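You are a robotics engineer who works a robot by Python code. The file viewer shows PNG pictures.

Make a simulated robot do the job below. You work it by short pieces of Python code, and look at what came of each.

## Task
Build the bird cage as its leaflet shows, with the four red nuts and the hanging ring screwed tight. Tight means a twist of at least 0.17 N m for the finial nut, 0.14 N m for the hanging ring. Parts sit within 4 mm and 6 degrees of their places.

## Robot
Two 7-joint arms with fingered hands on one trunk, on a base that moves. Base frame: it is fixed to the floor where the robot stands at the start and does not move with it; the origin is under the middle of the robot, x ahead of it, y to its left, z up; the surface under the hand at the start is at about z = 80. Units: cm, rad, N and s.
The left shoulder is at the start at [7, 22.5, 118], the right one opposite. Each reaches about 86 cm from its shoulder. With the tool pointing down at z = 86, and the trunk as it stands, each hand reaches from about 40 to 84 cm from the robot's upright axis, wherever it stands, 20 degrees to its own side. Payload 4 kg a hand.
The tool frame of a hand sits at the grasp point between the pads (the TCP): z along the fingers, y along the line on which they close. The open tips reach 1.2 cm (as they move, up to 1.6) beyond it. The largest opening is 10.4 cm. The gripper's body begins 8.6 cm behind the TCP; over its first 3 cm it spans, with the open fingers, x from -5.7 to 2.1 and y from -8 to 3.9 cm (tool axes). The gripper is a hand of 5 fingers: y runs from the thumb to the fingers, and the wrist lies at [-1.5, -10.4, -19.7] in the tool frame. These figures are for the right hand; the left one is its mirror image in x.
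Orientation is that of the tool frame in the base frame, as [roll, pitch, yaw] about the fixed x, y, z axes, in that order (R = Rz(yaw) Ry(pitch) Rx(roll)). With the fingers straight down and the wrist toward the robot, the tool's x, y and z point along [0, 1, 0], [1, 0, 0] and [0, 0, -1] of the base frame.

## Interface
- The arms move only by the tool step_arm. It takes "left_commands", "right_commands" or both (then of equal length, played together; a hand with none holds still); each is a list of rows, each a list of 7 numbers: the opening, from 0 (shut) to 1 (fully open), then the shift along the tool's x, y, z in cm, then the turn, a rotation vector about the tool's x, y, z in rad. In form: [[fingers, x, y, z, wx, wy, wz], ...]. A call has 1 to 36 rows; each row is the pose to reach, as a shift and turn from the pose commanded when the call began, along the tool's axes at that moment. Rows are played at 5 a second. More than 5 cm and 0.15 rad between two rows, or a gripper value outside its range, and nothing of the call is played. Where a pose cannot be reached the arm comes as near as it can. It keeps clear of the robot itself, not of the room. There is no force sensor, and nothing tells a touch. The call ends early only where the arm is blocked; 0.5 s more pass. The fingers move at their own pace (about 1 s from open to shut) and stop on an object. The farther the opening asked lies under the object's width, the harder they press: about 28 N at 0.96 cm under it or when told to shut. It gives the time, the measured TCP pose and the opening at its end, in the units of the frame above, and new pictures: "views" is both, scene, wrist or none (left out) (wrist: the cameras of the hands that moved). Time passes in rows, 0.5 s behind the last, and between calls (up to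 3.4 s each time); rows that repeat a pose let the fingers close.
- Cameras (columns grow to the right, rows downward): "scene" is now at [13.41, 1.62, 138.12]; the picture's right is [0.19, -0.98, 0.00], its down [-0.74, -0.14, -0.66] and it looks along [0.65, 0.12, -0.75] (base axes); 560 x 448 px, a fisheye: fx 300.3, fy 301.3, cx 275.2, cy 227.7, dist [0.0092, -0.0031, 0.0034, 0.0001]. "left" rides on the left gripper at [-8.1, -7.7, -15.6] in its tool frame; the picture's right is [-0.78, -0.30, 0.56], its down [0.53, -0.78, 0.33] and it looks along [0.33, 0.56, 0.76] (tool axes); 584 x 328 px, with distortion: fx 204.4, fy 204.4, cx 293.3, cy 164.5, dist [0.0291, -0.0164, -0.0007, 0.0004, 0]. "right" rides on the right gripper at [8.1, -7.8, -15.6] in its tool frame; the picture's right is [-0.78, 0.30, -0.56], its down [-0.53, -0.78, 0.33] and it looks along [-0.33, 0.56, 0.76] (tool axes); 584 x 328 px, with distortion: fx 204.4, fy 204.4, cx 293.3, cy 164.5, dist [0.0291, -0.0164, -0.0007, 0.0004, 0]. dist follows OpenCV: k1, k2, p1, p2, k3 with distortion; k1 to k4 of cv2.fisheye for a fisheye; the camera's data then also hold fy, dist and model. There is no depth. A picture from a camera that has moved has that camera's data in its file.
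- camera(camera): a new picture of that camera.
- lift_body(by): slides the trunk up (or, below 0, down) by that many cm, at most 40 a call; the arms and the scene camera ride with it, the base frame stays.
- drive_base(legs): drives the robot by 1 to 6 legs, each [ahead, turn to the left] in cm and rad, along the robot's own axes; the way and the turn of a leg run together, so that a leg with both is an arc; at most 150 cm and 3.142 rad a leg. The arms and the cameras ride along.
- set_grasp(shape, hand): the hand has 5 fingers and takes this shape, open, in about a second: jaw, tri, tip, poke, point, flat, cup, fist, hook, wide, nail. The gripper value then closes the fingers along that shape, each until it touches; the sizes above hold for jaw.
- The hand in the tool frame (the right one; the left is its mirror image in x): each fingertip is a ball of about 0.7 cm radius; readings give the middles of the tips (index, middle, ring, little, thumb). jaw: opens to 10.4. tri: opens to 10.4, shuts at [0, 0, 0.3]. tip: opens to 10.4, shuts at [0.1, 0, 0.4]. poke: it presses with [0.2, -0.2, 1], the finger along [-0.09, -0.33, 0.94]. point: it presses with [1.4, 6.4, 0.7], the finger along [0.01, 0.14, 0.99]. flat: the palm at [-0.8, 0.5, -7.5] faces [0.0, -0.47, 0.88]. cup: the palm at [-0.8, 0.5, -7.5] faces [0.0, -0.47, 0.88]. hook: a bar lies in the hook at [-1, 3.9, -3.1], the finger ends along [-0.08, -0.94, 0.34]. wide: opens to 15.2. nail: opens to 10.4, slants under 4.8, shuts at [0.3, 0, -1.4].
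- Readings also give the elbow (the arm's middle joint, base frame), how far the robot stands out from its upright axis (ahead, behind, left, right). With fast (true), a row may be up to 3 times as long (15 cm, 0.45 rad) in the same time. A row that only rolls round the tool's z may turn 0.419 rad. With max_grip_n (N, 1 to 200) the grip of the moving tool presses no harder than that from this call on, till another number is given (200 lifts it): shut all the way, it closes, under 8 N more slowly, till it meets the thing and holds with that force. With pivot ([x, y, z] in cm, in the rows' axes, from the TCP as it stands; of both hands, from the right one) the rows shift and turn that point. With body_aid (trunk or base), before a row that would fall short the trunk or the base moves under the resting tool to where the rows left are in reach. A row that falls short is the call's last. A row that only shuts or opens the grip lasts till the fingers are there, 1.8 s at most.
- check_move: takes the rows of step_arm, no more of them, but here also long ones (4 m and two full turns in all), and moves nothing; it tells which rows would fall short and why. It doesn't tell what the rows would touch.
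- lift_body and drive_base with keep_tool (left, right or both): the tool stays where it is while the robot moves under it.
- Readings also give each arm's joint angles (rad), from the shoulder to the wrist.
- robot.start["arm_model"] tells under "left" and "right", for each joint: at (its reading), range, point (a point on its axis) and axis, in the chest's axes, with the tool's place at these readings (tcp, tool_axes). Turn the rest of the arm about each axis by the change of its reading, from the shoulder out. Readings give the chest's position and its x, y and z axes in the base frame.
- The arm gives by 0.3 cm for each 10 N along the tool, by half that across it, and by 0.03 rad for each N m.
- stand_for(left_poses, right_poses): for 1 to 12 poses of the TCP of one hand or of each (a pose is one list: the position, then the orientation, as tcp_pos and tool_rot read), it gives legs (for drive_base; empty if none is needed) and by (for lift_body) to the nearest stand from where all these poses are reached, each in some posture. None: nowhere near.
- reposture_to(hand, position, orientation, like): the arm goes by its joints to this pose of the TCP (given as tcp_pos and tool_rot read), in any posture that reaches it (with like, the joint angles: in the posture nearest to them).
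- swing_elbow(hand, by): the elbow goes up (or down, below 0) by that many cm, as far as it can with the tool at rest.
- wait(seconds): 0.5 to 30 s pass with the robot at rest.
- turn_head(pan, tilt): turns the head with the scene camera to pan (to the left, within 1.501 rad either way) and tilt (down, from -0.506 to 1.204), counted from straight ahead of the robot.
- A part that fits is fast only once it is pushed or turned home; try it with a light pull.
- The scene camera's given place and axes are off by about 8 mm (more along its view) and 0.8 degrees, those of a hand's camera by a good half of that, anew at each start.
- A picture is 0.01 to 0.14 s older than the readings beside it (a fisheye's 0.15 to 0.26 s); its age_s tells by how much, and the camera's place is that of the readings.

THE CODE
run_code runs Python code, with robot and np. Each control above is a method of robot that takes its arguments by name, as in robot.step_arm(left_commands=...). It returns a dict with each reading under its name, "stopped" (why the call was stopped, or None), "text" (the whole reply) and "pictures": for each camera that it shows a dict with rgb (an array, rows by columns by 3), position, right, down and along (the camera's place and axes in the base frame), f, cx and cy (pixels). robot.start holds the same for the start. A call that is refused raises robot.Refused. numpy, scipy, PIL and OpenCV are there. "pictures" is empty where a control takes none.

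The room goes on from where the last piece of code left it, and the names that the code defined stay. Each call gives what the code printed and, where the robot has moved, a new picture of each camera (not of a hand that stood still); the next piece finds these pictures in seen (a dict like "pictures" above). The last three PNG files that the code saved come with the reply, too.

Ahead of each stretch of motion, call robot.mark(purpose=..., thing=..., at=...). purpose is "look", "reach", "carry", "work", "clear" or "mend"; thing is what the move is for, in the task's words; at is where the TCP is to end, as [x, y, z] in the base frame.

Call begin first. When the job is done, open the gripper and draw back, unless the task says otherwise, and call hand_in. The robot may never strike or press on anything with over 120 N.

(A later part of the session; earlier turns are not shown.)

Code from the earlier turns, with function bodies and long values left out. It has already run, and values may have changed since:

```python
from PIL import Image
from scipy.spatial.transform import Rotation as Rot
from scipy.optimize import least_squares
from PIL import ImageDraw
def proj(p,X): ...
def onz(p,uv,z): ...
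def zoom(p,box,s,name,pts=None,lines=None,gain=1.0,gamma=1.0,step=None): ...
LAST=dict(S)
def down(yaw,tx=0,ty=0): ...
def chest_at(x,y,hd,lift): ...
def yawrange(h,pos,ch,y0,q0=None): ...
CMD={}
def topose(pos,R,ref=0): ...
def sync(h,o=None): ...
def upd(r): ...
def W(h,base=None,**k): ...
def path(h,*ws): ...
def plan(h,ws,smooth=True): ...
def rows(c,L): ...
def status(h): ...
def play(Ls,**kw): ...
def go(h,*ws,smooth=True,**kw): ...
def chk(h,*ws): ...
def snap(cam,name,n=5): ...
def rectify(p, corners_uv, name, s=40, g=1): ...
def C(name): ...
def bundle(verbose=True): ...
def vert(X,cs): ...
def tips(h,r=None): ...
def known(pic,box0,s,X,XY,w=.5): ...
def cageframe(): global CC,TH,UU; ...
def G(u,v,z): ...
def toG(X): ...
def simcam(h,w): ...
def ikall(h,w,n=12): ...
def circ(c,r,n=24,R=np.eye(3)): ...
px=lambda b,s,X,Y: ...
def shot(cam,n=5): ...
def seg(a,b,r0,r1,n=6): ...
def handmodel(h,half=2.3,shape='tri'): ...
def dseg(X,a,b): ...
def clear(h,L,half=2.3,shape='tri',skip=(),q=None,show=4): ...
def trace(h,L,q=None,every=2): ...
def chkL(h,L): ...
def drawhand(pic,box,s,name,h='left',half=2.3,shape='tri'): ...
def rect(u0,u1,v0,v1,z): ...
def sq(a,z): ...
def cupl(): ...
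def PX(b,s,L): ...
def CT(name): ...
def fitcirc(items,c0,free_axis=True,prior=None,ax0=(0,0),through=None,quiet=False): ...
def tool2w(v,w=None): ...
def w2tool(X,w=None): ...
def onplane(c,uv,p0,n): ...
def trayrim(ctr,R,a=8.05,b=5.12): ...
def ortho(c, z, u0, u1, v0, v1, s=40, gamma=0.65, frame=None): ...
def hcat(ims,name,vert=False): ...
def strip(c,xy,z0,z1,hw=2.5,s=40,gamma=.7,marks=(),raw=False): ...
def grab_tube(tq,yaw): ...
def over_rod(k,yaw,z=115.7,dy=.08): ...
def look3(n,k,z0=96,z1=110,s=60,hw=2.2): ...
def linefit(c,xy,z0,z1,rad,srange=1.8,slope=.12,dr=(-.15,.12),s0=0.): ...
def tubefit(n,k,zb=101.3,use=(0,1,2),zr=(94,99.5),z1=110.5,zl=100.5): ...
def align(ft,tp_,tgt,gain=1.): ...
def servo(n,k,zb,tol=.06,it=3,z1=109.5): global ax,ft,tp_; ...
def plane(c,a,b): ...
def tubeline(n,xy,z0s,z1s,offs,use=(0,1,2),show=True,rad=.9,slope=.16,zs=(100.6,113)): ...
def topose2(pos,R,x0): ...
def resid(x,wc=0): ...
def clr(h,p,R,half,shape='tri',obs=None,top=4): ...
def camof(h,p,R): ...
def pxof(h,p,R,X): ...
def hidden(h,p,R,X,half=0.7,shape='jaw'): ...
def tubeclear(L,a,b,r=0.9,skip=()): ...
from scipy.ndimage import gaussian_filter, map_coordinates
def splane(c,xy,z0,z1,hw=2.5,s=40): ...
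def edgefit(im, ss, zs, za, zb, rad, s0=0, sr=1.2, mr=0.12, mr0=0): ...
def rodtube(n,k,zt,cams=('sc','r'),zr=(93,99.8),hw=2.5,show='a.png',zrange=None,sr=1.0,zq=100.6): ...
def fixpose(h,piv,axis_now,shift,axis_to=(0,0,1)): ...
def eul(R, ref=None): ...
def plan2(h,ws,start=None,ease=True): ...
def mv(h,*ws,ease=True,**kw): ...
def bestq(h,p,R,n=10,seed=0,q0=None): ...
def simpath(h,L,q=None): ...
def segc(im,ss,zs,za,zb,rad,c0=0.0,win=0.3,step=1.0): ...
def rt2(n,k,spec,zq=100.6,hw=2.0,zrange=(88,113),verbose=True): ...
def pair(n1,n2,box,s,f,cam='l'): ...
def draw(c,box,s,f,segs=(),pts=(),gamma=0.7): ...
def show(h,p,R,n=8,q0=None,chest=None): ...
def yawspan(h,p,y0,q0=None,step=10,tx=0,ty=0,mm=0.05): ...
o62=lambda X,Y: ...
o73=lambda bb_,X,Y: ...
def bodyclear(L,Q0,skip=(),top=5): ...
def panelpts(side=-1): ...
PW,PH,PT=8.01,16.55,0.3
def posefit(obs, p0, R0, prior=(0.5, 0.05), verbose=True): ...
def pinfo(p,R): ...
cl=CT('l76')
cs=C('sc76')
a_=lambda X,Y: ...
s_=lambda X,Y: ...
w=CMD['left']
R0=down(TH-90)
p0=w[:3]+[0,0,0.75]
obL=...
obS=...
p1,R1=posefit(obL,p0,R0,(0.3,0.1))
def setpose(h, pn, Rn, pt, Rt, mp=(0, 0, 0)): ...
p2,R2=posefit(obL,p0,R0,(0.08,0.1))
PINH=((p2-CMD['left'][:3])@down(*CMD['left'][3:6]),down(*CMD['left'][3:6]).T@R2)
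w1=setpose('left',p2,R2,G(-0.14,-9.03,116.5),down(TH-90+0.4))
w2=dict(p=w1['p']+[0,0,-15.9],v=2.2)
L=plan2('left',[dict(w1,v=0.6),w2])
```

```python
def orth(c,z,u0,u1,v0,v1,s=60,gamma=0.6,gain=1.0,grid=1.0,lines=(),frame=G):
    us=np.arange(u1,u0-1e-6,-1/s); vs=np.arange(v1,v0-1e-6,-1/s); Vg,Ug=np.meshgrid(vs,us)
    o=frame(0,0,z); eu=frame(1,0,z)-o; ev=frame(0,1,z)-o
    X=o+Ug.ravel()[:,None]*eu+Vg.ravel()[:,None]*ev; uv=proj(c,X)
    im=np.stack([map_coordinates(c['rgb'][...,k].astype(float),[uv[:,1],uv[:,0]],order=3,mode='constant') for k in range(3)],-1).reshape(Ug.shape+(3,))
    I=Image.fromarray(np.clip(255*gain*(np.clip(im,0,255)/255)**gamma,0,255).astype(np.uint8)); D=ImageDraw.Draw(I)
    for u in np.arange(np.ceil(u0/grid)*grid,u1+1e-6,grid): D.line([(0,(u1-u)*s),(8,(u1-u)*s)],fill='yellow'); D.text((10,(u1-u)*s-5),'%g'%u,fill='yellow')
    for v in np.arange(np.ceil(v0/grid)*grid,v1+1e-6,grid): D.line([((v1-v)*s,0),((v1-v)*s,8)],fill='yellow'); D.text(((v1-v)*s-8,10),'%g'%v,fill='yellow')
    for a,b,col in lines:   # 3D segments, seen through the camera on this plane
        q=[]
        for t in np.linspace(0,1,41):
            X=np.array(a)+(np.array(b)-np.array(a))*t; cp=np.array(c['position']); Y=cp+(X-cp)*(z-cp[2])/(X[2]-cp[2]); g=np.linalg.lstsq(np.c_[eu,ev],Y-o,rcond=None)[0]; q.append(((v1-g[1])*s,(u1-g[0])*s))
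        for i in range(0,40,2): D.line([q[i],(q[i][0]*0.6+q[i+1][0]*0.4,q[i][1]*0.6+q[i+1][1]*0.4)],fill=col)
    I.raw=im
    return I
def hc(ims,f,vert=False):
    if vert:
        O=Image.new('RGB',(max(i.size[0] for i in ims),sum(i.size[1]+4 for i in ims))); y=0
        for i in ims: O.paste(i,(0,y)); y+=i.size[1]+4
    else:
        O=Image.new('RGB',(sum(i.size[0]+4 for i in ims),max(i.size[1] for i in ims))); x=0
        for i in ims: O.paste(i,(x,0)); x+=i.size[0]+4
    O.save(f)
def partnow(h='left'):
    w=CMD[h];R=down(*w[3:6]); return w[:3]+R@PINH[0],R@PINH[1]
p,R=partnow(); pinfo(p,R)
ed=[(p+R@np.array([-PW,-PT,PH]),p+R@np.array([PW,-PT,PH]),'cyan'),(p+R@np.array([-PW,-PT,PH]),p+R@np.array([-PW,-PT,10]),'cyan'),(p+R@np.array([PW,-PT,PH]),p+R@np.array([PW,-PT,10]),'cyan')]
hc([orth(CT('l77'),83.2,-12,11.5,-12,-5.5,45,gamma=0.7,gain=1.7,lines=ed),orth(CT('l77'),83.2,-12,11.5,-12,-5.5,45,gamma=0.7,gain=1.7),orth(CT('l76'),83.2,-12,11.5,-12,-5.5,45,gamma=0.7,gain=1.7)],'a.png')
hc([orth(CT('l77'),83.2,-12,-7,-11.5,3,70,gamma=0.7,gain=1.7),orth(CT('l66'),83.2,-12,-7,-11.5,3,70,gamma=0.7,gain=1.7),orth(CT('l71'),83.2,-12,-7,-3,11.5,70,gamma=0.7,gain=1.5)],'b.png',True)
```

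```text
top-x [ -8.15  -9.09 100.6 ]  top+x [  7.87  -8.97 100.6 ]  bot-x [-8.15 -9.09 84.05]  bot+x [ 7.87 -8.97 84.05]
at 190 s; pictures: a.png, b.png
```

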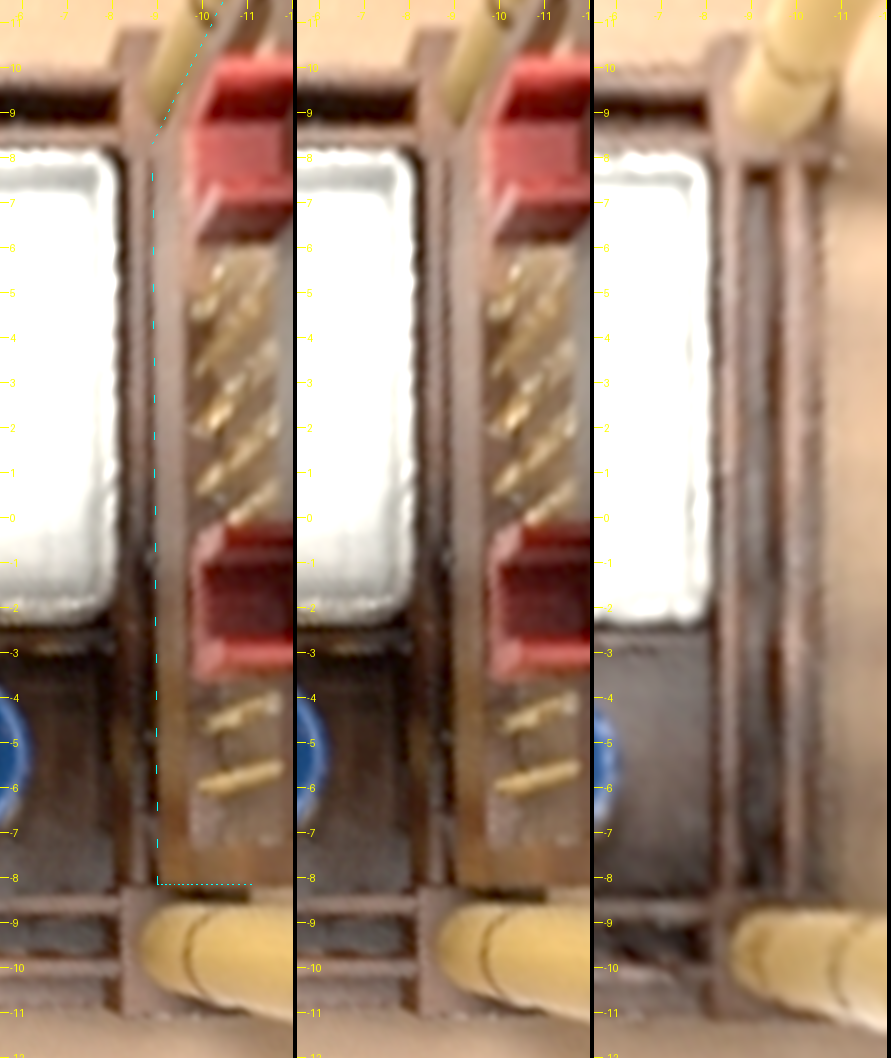

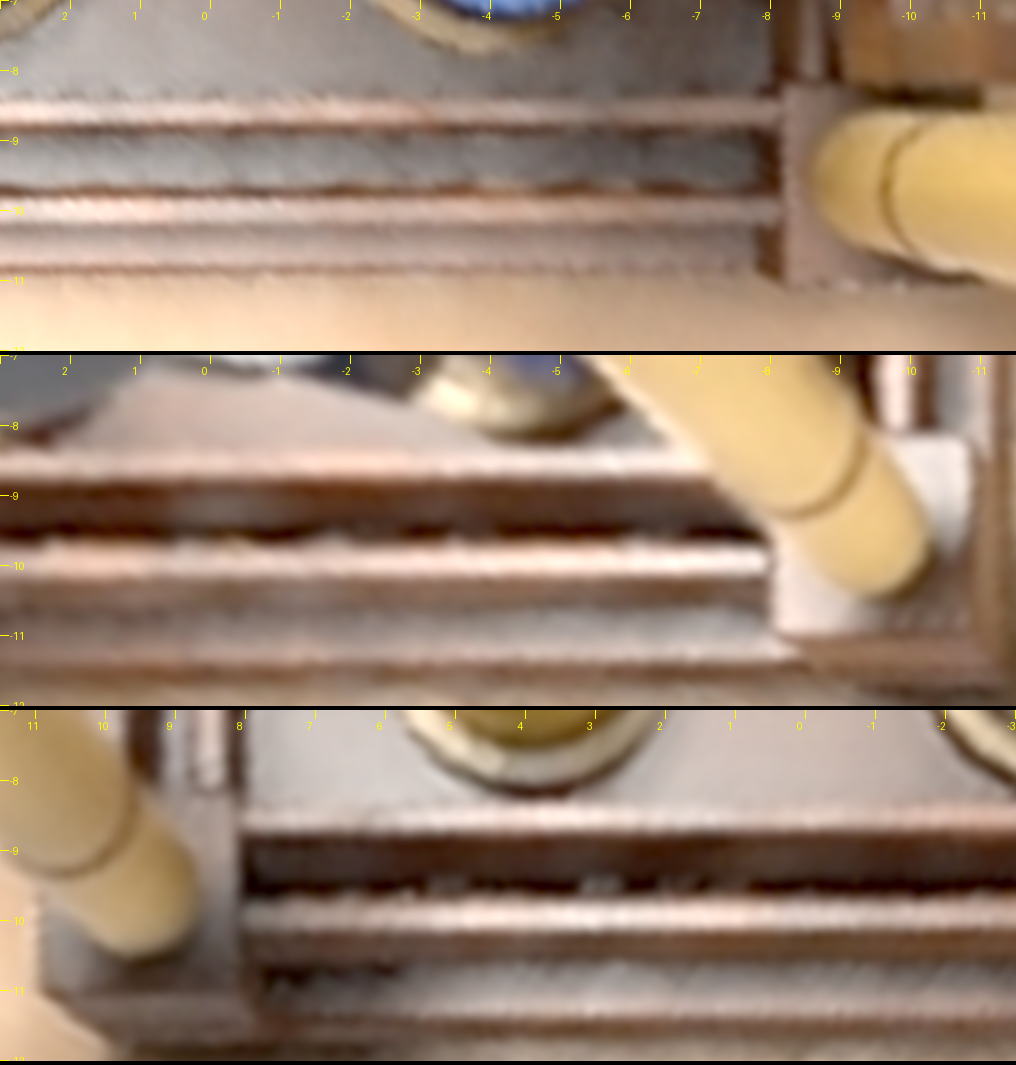

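```python
p,R=partnow()
w1=setpose('left',p,R,G(-0.08,-9.27,100.3),down(TH-90+0.05))
mv('left',dict(w1,v=0.25),dict(d=[0,0,-1.2],v=0.4),ease=False)
snap('left','l78'); print(LAST['left_fingertips'])
p,R=partnow(); pinfo(p,R)
def pedges(p,R,sd=-1): return [(p+R@np.array([-PW,sd*PT,PH]),p+R@np.array([PW,sd*PT,PH]),'cyan'),(p+R@np.array([-PW,sd*PT,PH]),p+R@np.array([-PW,sd*PT,0]),'cyan'),(p+R@np.array([PW,sd*PT,PH]),p+R@np.array([PW,sd*PT,0]),'cyan')]
hc([orth(CT('l78'),83.2,-12,11.5,-12,-5.5,45,gamma=0.7,gain=1.7,lines=pedges(p,R)),orth(CT('l78'),83.2,-12,11.5,-12,-5.5,45,gamma=0.7,gain=1.7)],'a.png')
pair(77,78,(290,140,440,260),5,'b.png')
```

```text
left t 191.0 cmd [ 67.43 -20.52  98.22 -69.83  -2.93  -0.74   0.  ] | err [-0.16 -0.08  1.17] rot [-0.87 -0.38 -0.11] open 0.22 q [ 1.52  0.43 -1.84  1.51  1.34 -0.58  0.31] elb [57.98, 19.97, 127.21]
[[-0.79, 0.8, 0.39], [0.91, 0.78, 0.34], [2.47, -0.53, -6.53], [3.69, -0.6, -6.98], [0.04, -0.89, 0.34]]
top-x [-8.09 -9.28 99.1 ]  top+x [ 7.93 -9.26 99.1 ]  bot-x [-8.09 -9.28 82.55]  bot+x [ 7.93 -9.26 82.55]
at 191 s; pictures: scene, left, a.png, b.png
```

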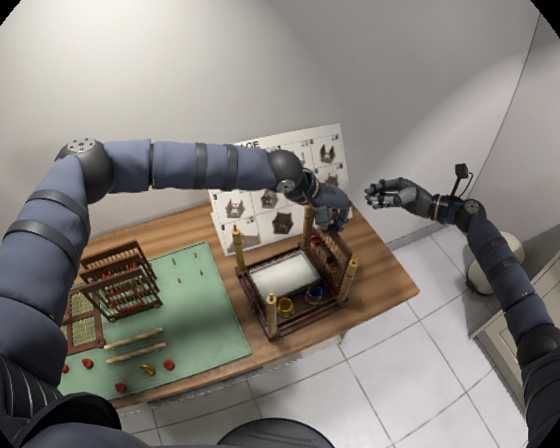

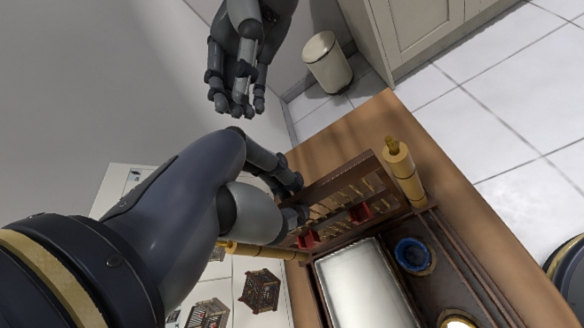

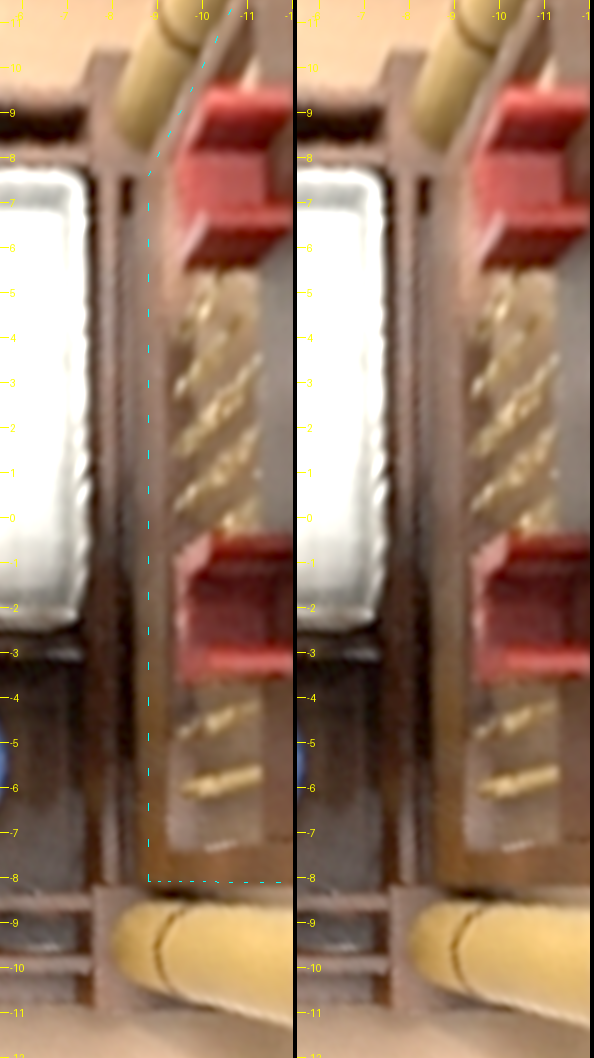

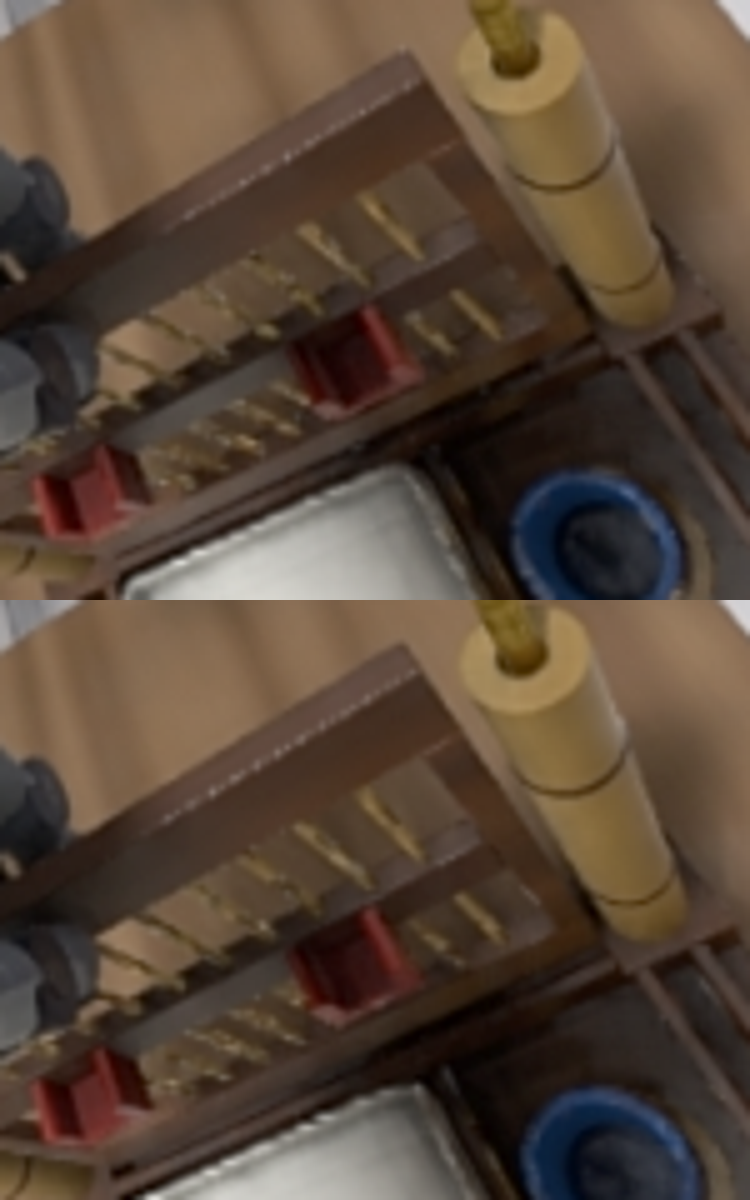

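```python
robot.mark(purpose='mend',thing='side panel resting on a rail',at=list(map(float,CMD['left'][:3]+[0,0,1.3])))
mv('left',dict(d=[0,0,1.3],v=0.7),dict(n=1))
snap('left','l79'); p,R=partnow(); pinfo(p,R)
def prof(c,z,along,a0,a1,b0,b1,s=50):
    # mean brightness across b, averaged along a
    bs=np.arange(b0,b1+1e-6,1/s); As=np.linspace(a0,a1,60); out=[]
    Ag,Bg=np.meshgrid(As,bs); o=G(0,0,z); eu=G(1,0,z)-o; ev=G(0,1,z)-o
    X=o+(Ag.ravel()[:,None]*eu+Bg.ravel()[:,None]*ev if along=='u' else Ag.ravel()[:,None]*ev+Bg.ravel()[:,None]*eu)
    uv=proj(c,X); im=np.stack([map_coordinates(c['rgb'][...,k].astype(float),[uv[:,1],uv[:,0]],order=3) for k in range(3)],-1).reshape(Ag.shape+(3,))
    return bs,im.mean(1)
def plot(curves,f,W=1000,H=260):
    O=Image.new('RGB',(W,H*len(curves)),'white'); D=ImageDraw.Draw(O)
    for i,(t,(x,y)) in enumerate(curves):
        y0=i*H; lo,hi=y.min(),min(y.max(),np.percentile(y,92)*1.3); X=(x-x[0])/(x[-1]-x[0])*(W-20)+10
        for g in np.arange(np.ceil(x[0]*5)/5,x[-1],0.2):
            gx=(g-x[0])/(x[-1]-x[0])*(W-20)+10; D.line([(gx,y0+15),(gx,y0+H-15)],fill=(220,220,220)); D.text((gx-10,y0+H-14),'%.1f'%g,fill='black')
        for k,col in enumerate(('red','green','blue')): D.line(list(zip(X,y0+H-20-np.clip((y[:,k]-lo)/(hi-lo),0,1)*(H-40))),fill=col)
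        D.text((10,y0+2),t,fill='black')
    O.save(f)
plot([('front slot l77',prof(CT('l77'),83.3,'v',-5,0,-11,-7.6)),('right slot l76',prof(CT('l76'),83.3,'u',-7,-3,-11,-7.6)),('l79 near',prof(CT('l79'),83.3,'u',-7.6,-5.5,-11,-7.6)),('l79 far',prof(CT('l79'),83.3,'u',2,6,-11,-7.6))],'b.png')
hc([orth(CT('l79'),83.3,-12,11.5,-12,-5.5,45,gamma=0.7,gain=1.7,lines=pedges(p,R)),orth(CT('l79'),83.3,-11.5,-5,-11.5,-6.5,110,gamma=0.7,gain=1.9,grid=0.5)],'a.png')
```

```text
left t 191.8 cmd [ 67.43 -20.52  99.52 -69.83  -2.93  -0.74   0.  ] | err [-0.23  0.12  0.1 ] rot [-0.24 -0.09  0.  ] open 0.27 q [ 1.53  0.43 -1.84  1.52  1.35 -0.6   0.31] elb [58.35, 20.15, 127.28]
top-x [ -8.09  -9.28 100.4 ]  top+x [  7.93  -9.26 100.4 ]  bot-x [-8.09 -9.28 83.85]  bot+x [ 7.93 -9.26 83.85]
at 192 s; pictures: scene, left, b.png, a.png
```

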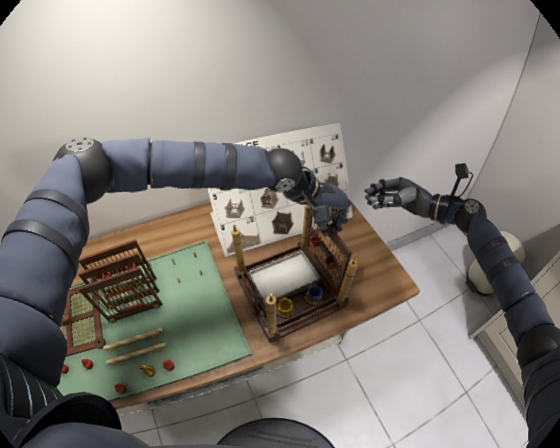

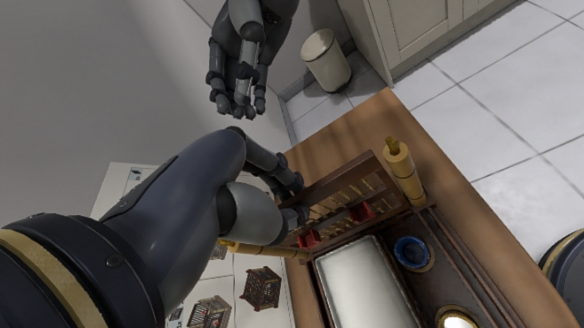

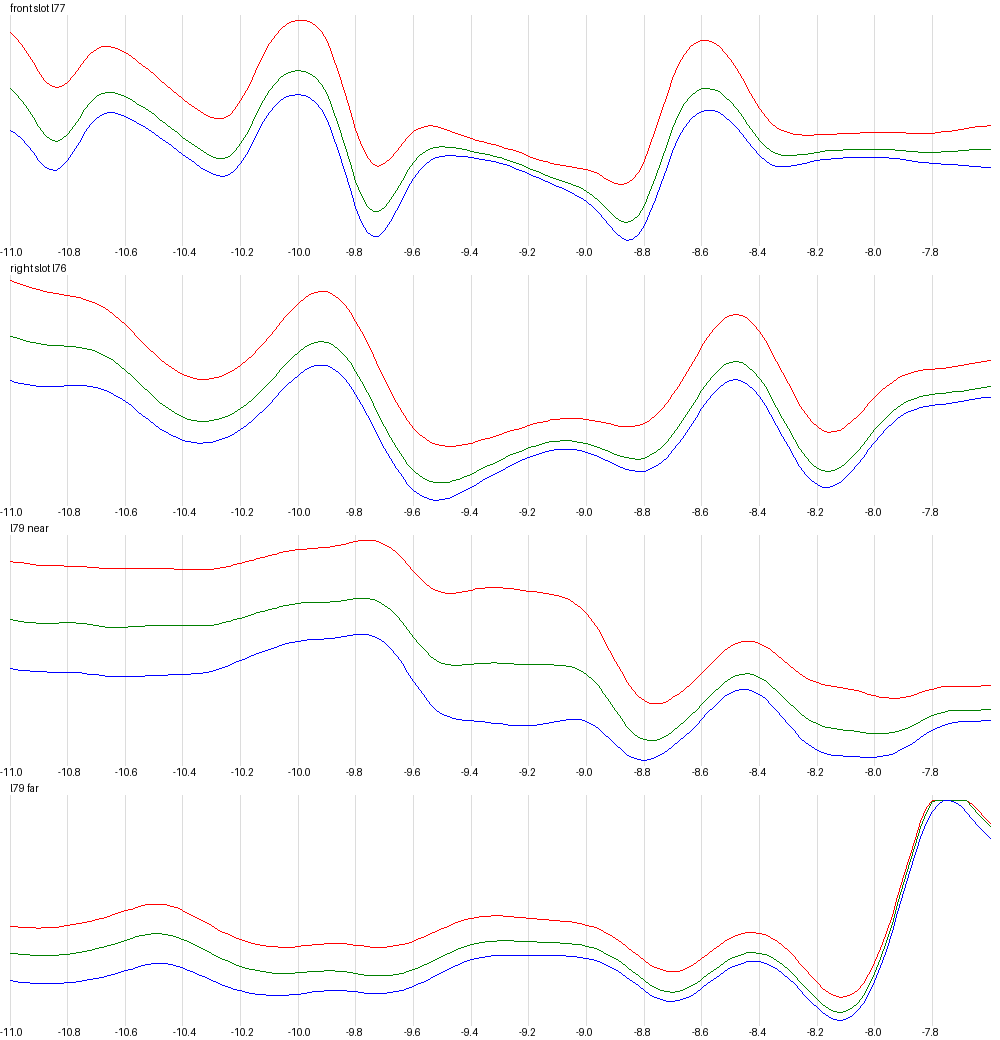

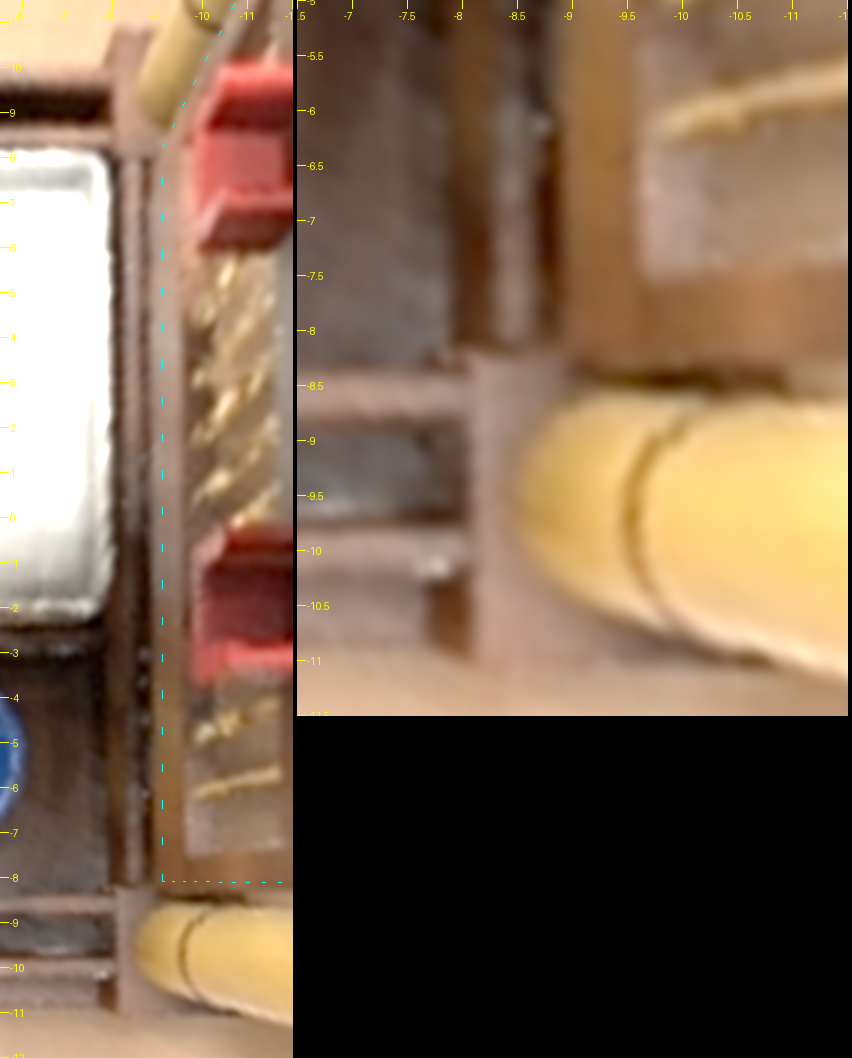

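```python
ims=[orth(CT(n),83.35,5.5,11.5,-11.5,-7,100,gamma=0.9,gain=2.2,grid=0.5) for n in ('l77','l79')]
hc(ims,'a.png')
plot([(n+t,prof(CT(n),83.35,'v',a,b,c,d)) for n in ('l77','l79') for t,a,b,c,d in ((' near panel edge',-10.8,-9.4,-9.2,-7.2),(' near block face',-8.85,-8.6,-9.2,-7.2))],'b.png')
```

```text
at 192 s; pictures: a.png, b.png
```

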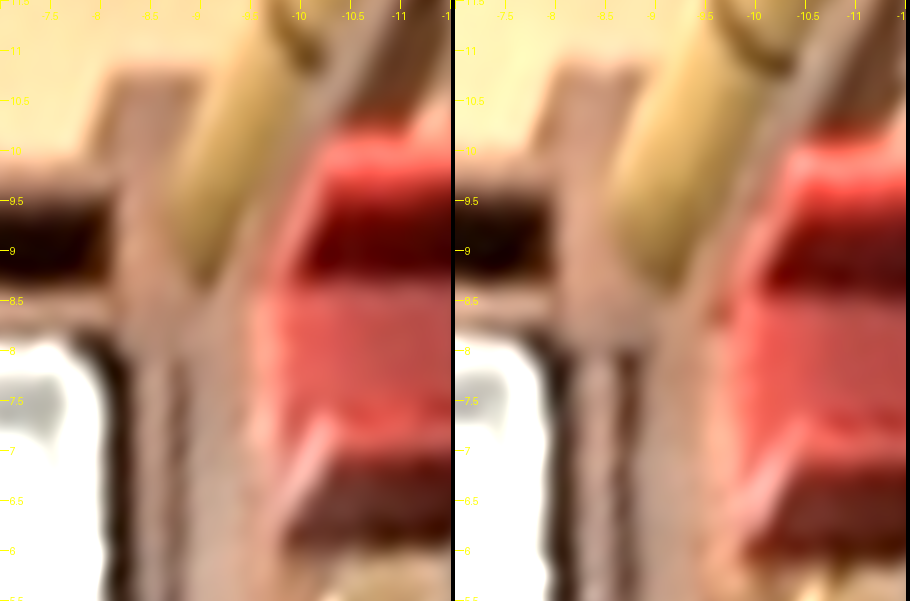

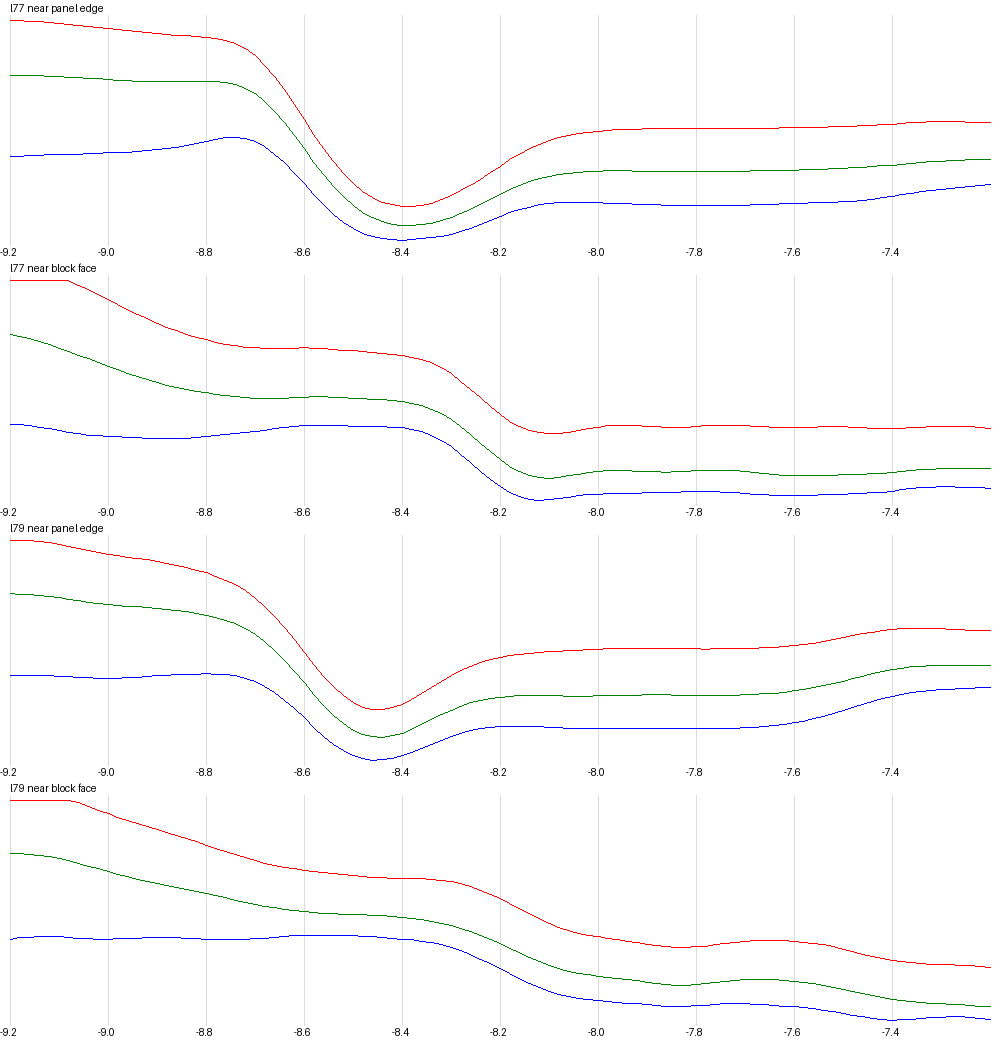

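```python
eu=G(1,0,0)-G(0,0,0); ev=G(0,1,0)-G(0,0,0); ez=np.array([0,0,1.])
def rotabout(p,R,piv,axis,deg):
    dR=Rot.from_rotvec(np.radians(deg)*np.array(axis)).as_matrix(); return piv+dR@(p-piv),dR@R
w=CMD['left']; pc,Rc_=w[:3].copy(),down(*w[3:6]); foot=G(-0.3,-9.27,83.85)
pa,Ra=rotabout(pc,Rc_,foot,ev,0.7); pa=pa-0.2*ez
pb=pa+0.27*eu
pd,Rd=rotabout(pb,Ra,foot+0.27*eu-0.2*ez,ev,-1.3); pd=pd-0.03*eu-0.55*ez
print(toG(pc),toG(pa),toG(pb),toG(pd))
robot.mark(purpose='carry',thing='side panel',at=list(map(float,pd-1.2*ez)))
mv('left',dict(p=pa,R=Ra,n=2),dict(p=pb,n=2),dict(p=pd,R=Rd,n=3),ease=False)
snap('left','l80')
hc([orth(C('l80'),83.3,-12,11.5,-12,-5.5,45,gamma=0.7,gain=1.7),orth(C('l80'),83.3,-11.5,-5,-11.5,-6.5,110,gamma=0.7,gain=1.9,grid=0.5)],'a.png')
```

```text
[-0.13 -9.28 99.52] [ 0.07 -9.28 99.32] [ 0.34 -9.28 99.32] [-0.05 -9.28 98.78]
left t 193.6 cmd [ 67.51 -20.5   98.78 -69.83  -2.94  -0.14   0.  ] | err [-0.04  0.07  0.14] rot [0.06 0.11 0.05] open 0.27 q [ 1.52  0.43 -1.84  1.52  1.33 -0.6   0.31] elb [58.29, 19.97, 127.05]
at 194 s; pictures: scene, left, a.png
```

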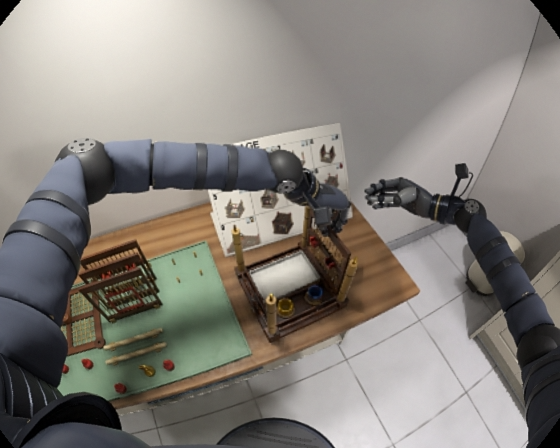

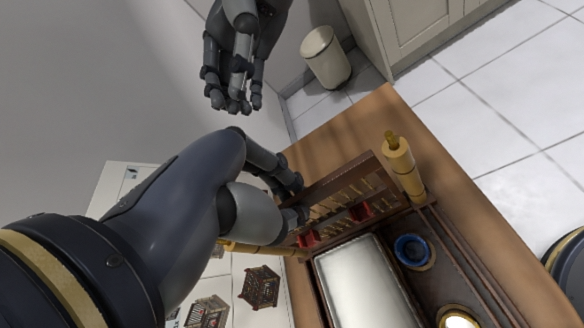

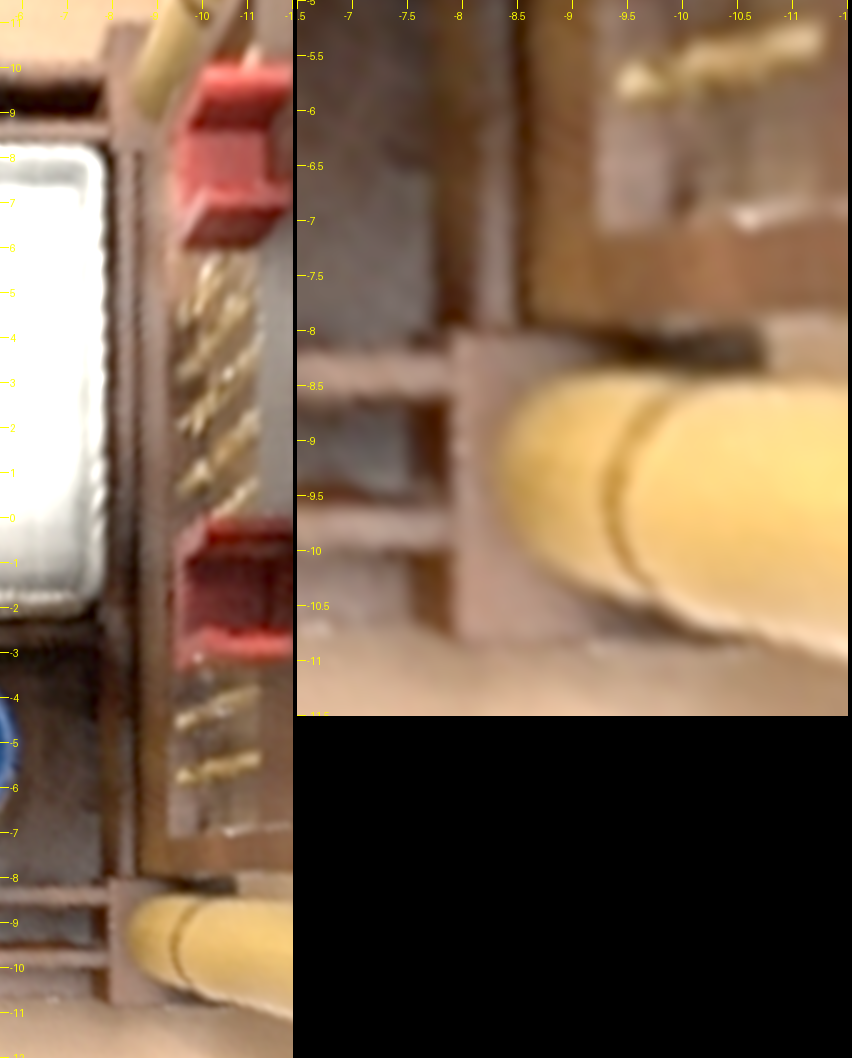

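```python
mv('left',dict(z=97.6,v=0.4),ease=False)
snap('left','l81'); pair(80,81,(290,130,440,260),4,'b.png')
```

```text
left t 194.7 cmd [ 67.51 -20.5   97.6  -69.83  -2.94  -0.14   0.  ] | err [-0.07  0.03  0.12] rot [0.06 0.11 0.05] open 0.27 q [ 1.5   0.42 -1.84  1.5   1.32 -0.58  0.32] elb [58.13, 19.63, 126.22]
at 195 s; pictures: scene, left, b.png
```

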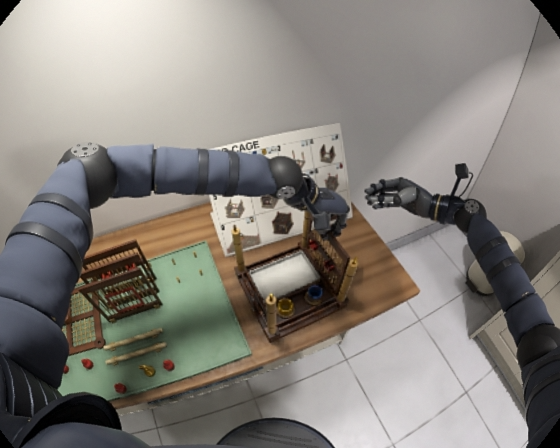

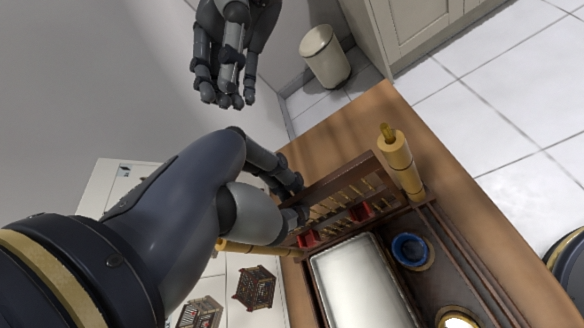

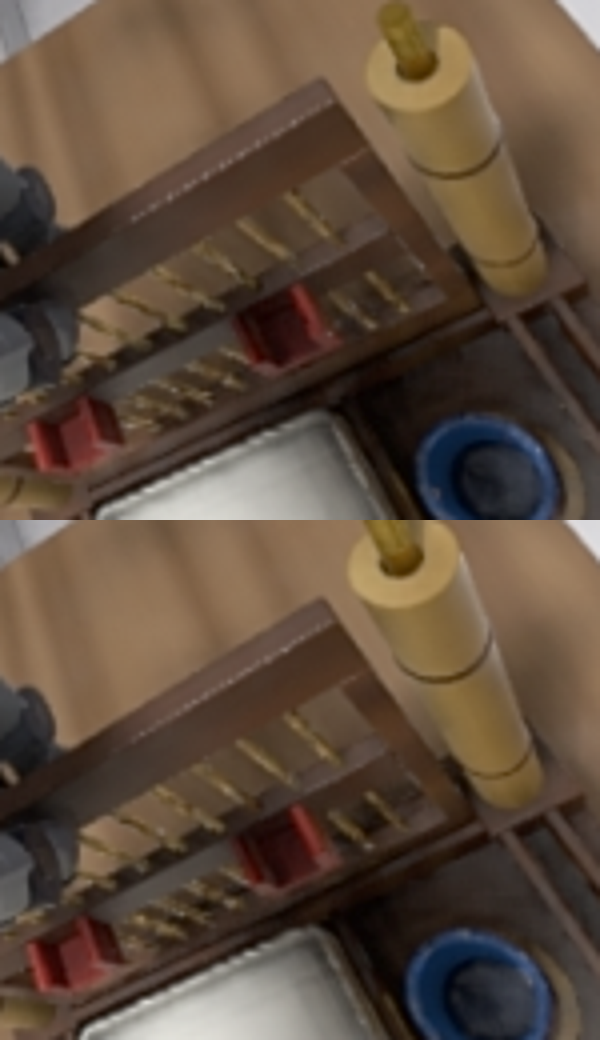

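```python
mv('left',dict(z=97.28,v=0.2),ease=False)
```

```text
left t 195.4 cmd [ 67.51 -20.5   97.28 -69.83  -2.94  -0.14   0.  ] | err [-0.09  0.23  0.08] rot [0.06 0.11 0.05] open 0.27 q [ 1.49  0.42 -1.85  1.5   1.31 -0.58  0.31] elb [58.14, 19.61, 126.51]
at 195 s; pictures: scene, left
```

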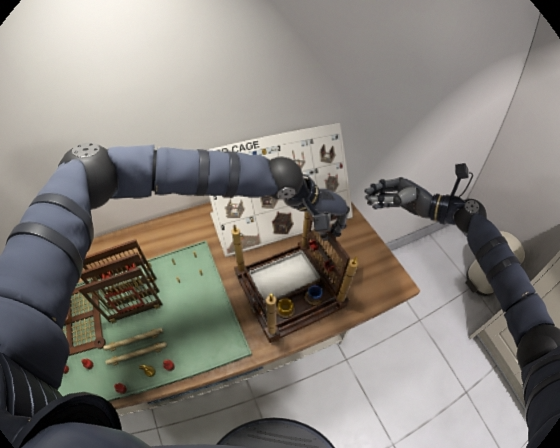

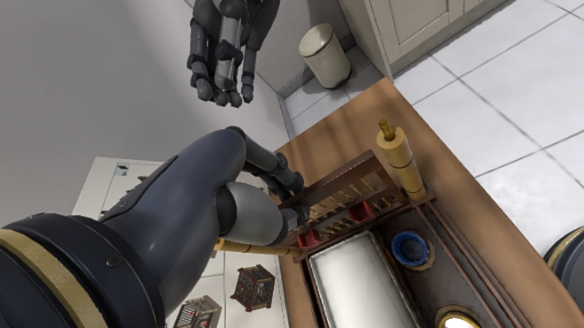

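```python
mv('left',dict(z=96.98,v=0.2),ease=False)
snap('left','l82'); pair(81,82,(290,110,440,260),4,'b.png')
```

```text
left t 196.0 cmd [ 67.51 -20.5   96.98 -69.83  -2.94  -0.14   0.  ] | err [-0.12  0.08  0.31] rot [-0.09  0.18  0.05] open 0.27 q [ 1.49  0.42 -1.85  1.5   1.31 -0.58  0.32] elb [58.14, 19.61, 126.51]
at 196 s; pictures: scene, b.png
```

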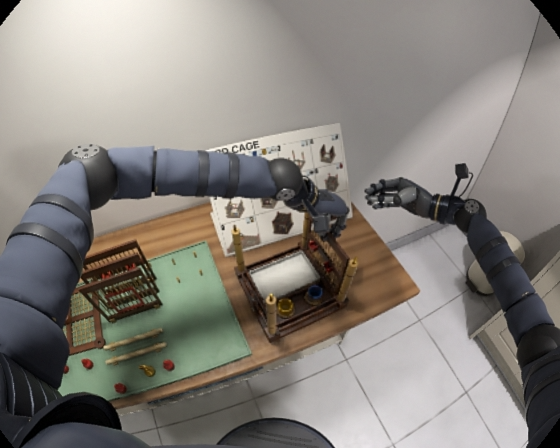

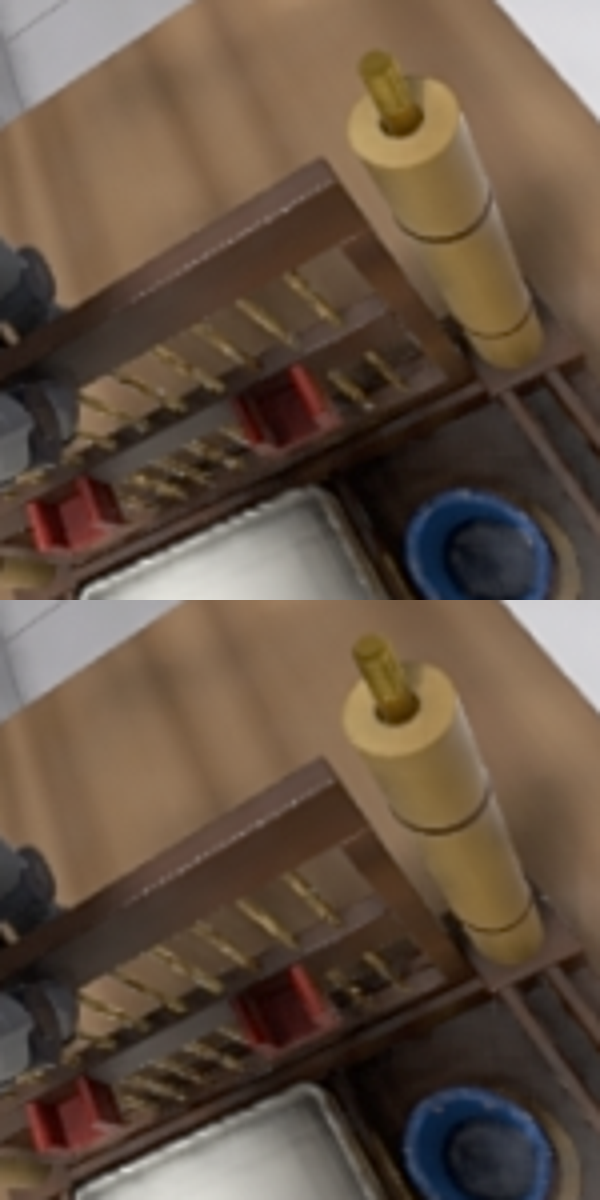

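```python
robot.mark(purpose='clear',thing='side panel',at=[67.5,-20.5,103])
mv('left',dict(z=97.15,n=1),dict(o=0.2,n=3),dict(z=103,v=2),ease=False)
snap('left','l83'); snap('scene','sc83')
zoom(CT('l83'),(270,130,450,290),6,'a.png',gamma=0.6)
zoom(C('sc83'),(280,190,380,320),7,'b.png',gamma=0.6)
```

```text
left t 198.3 cmd [ 67.51 -20.5  103.   -69.83  -2.94  -0.14   0.2 ] | err [-0.05  0.1   0.14] rot [ 0.03  0.04 -0.  ] open 2.02 q [ 1.59  0.45 -1.81  1.56  1.4  -0.67  0.3 ] elb [58.03, 20.51, 129.17]
at 198 s; pictures: scene, left, a.png, b.png
```

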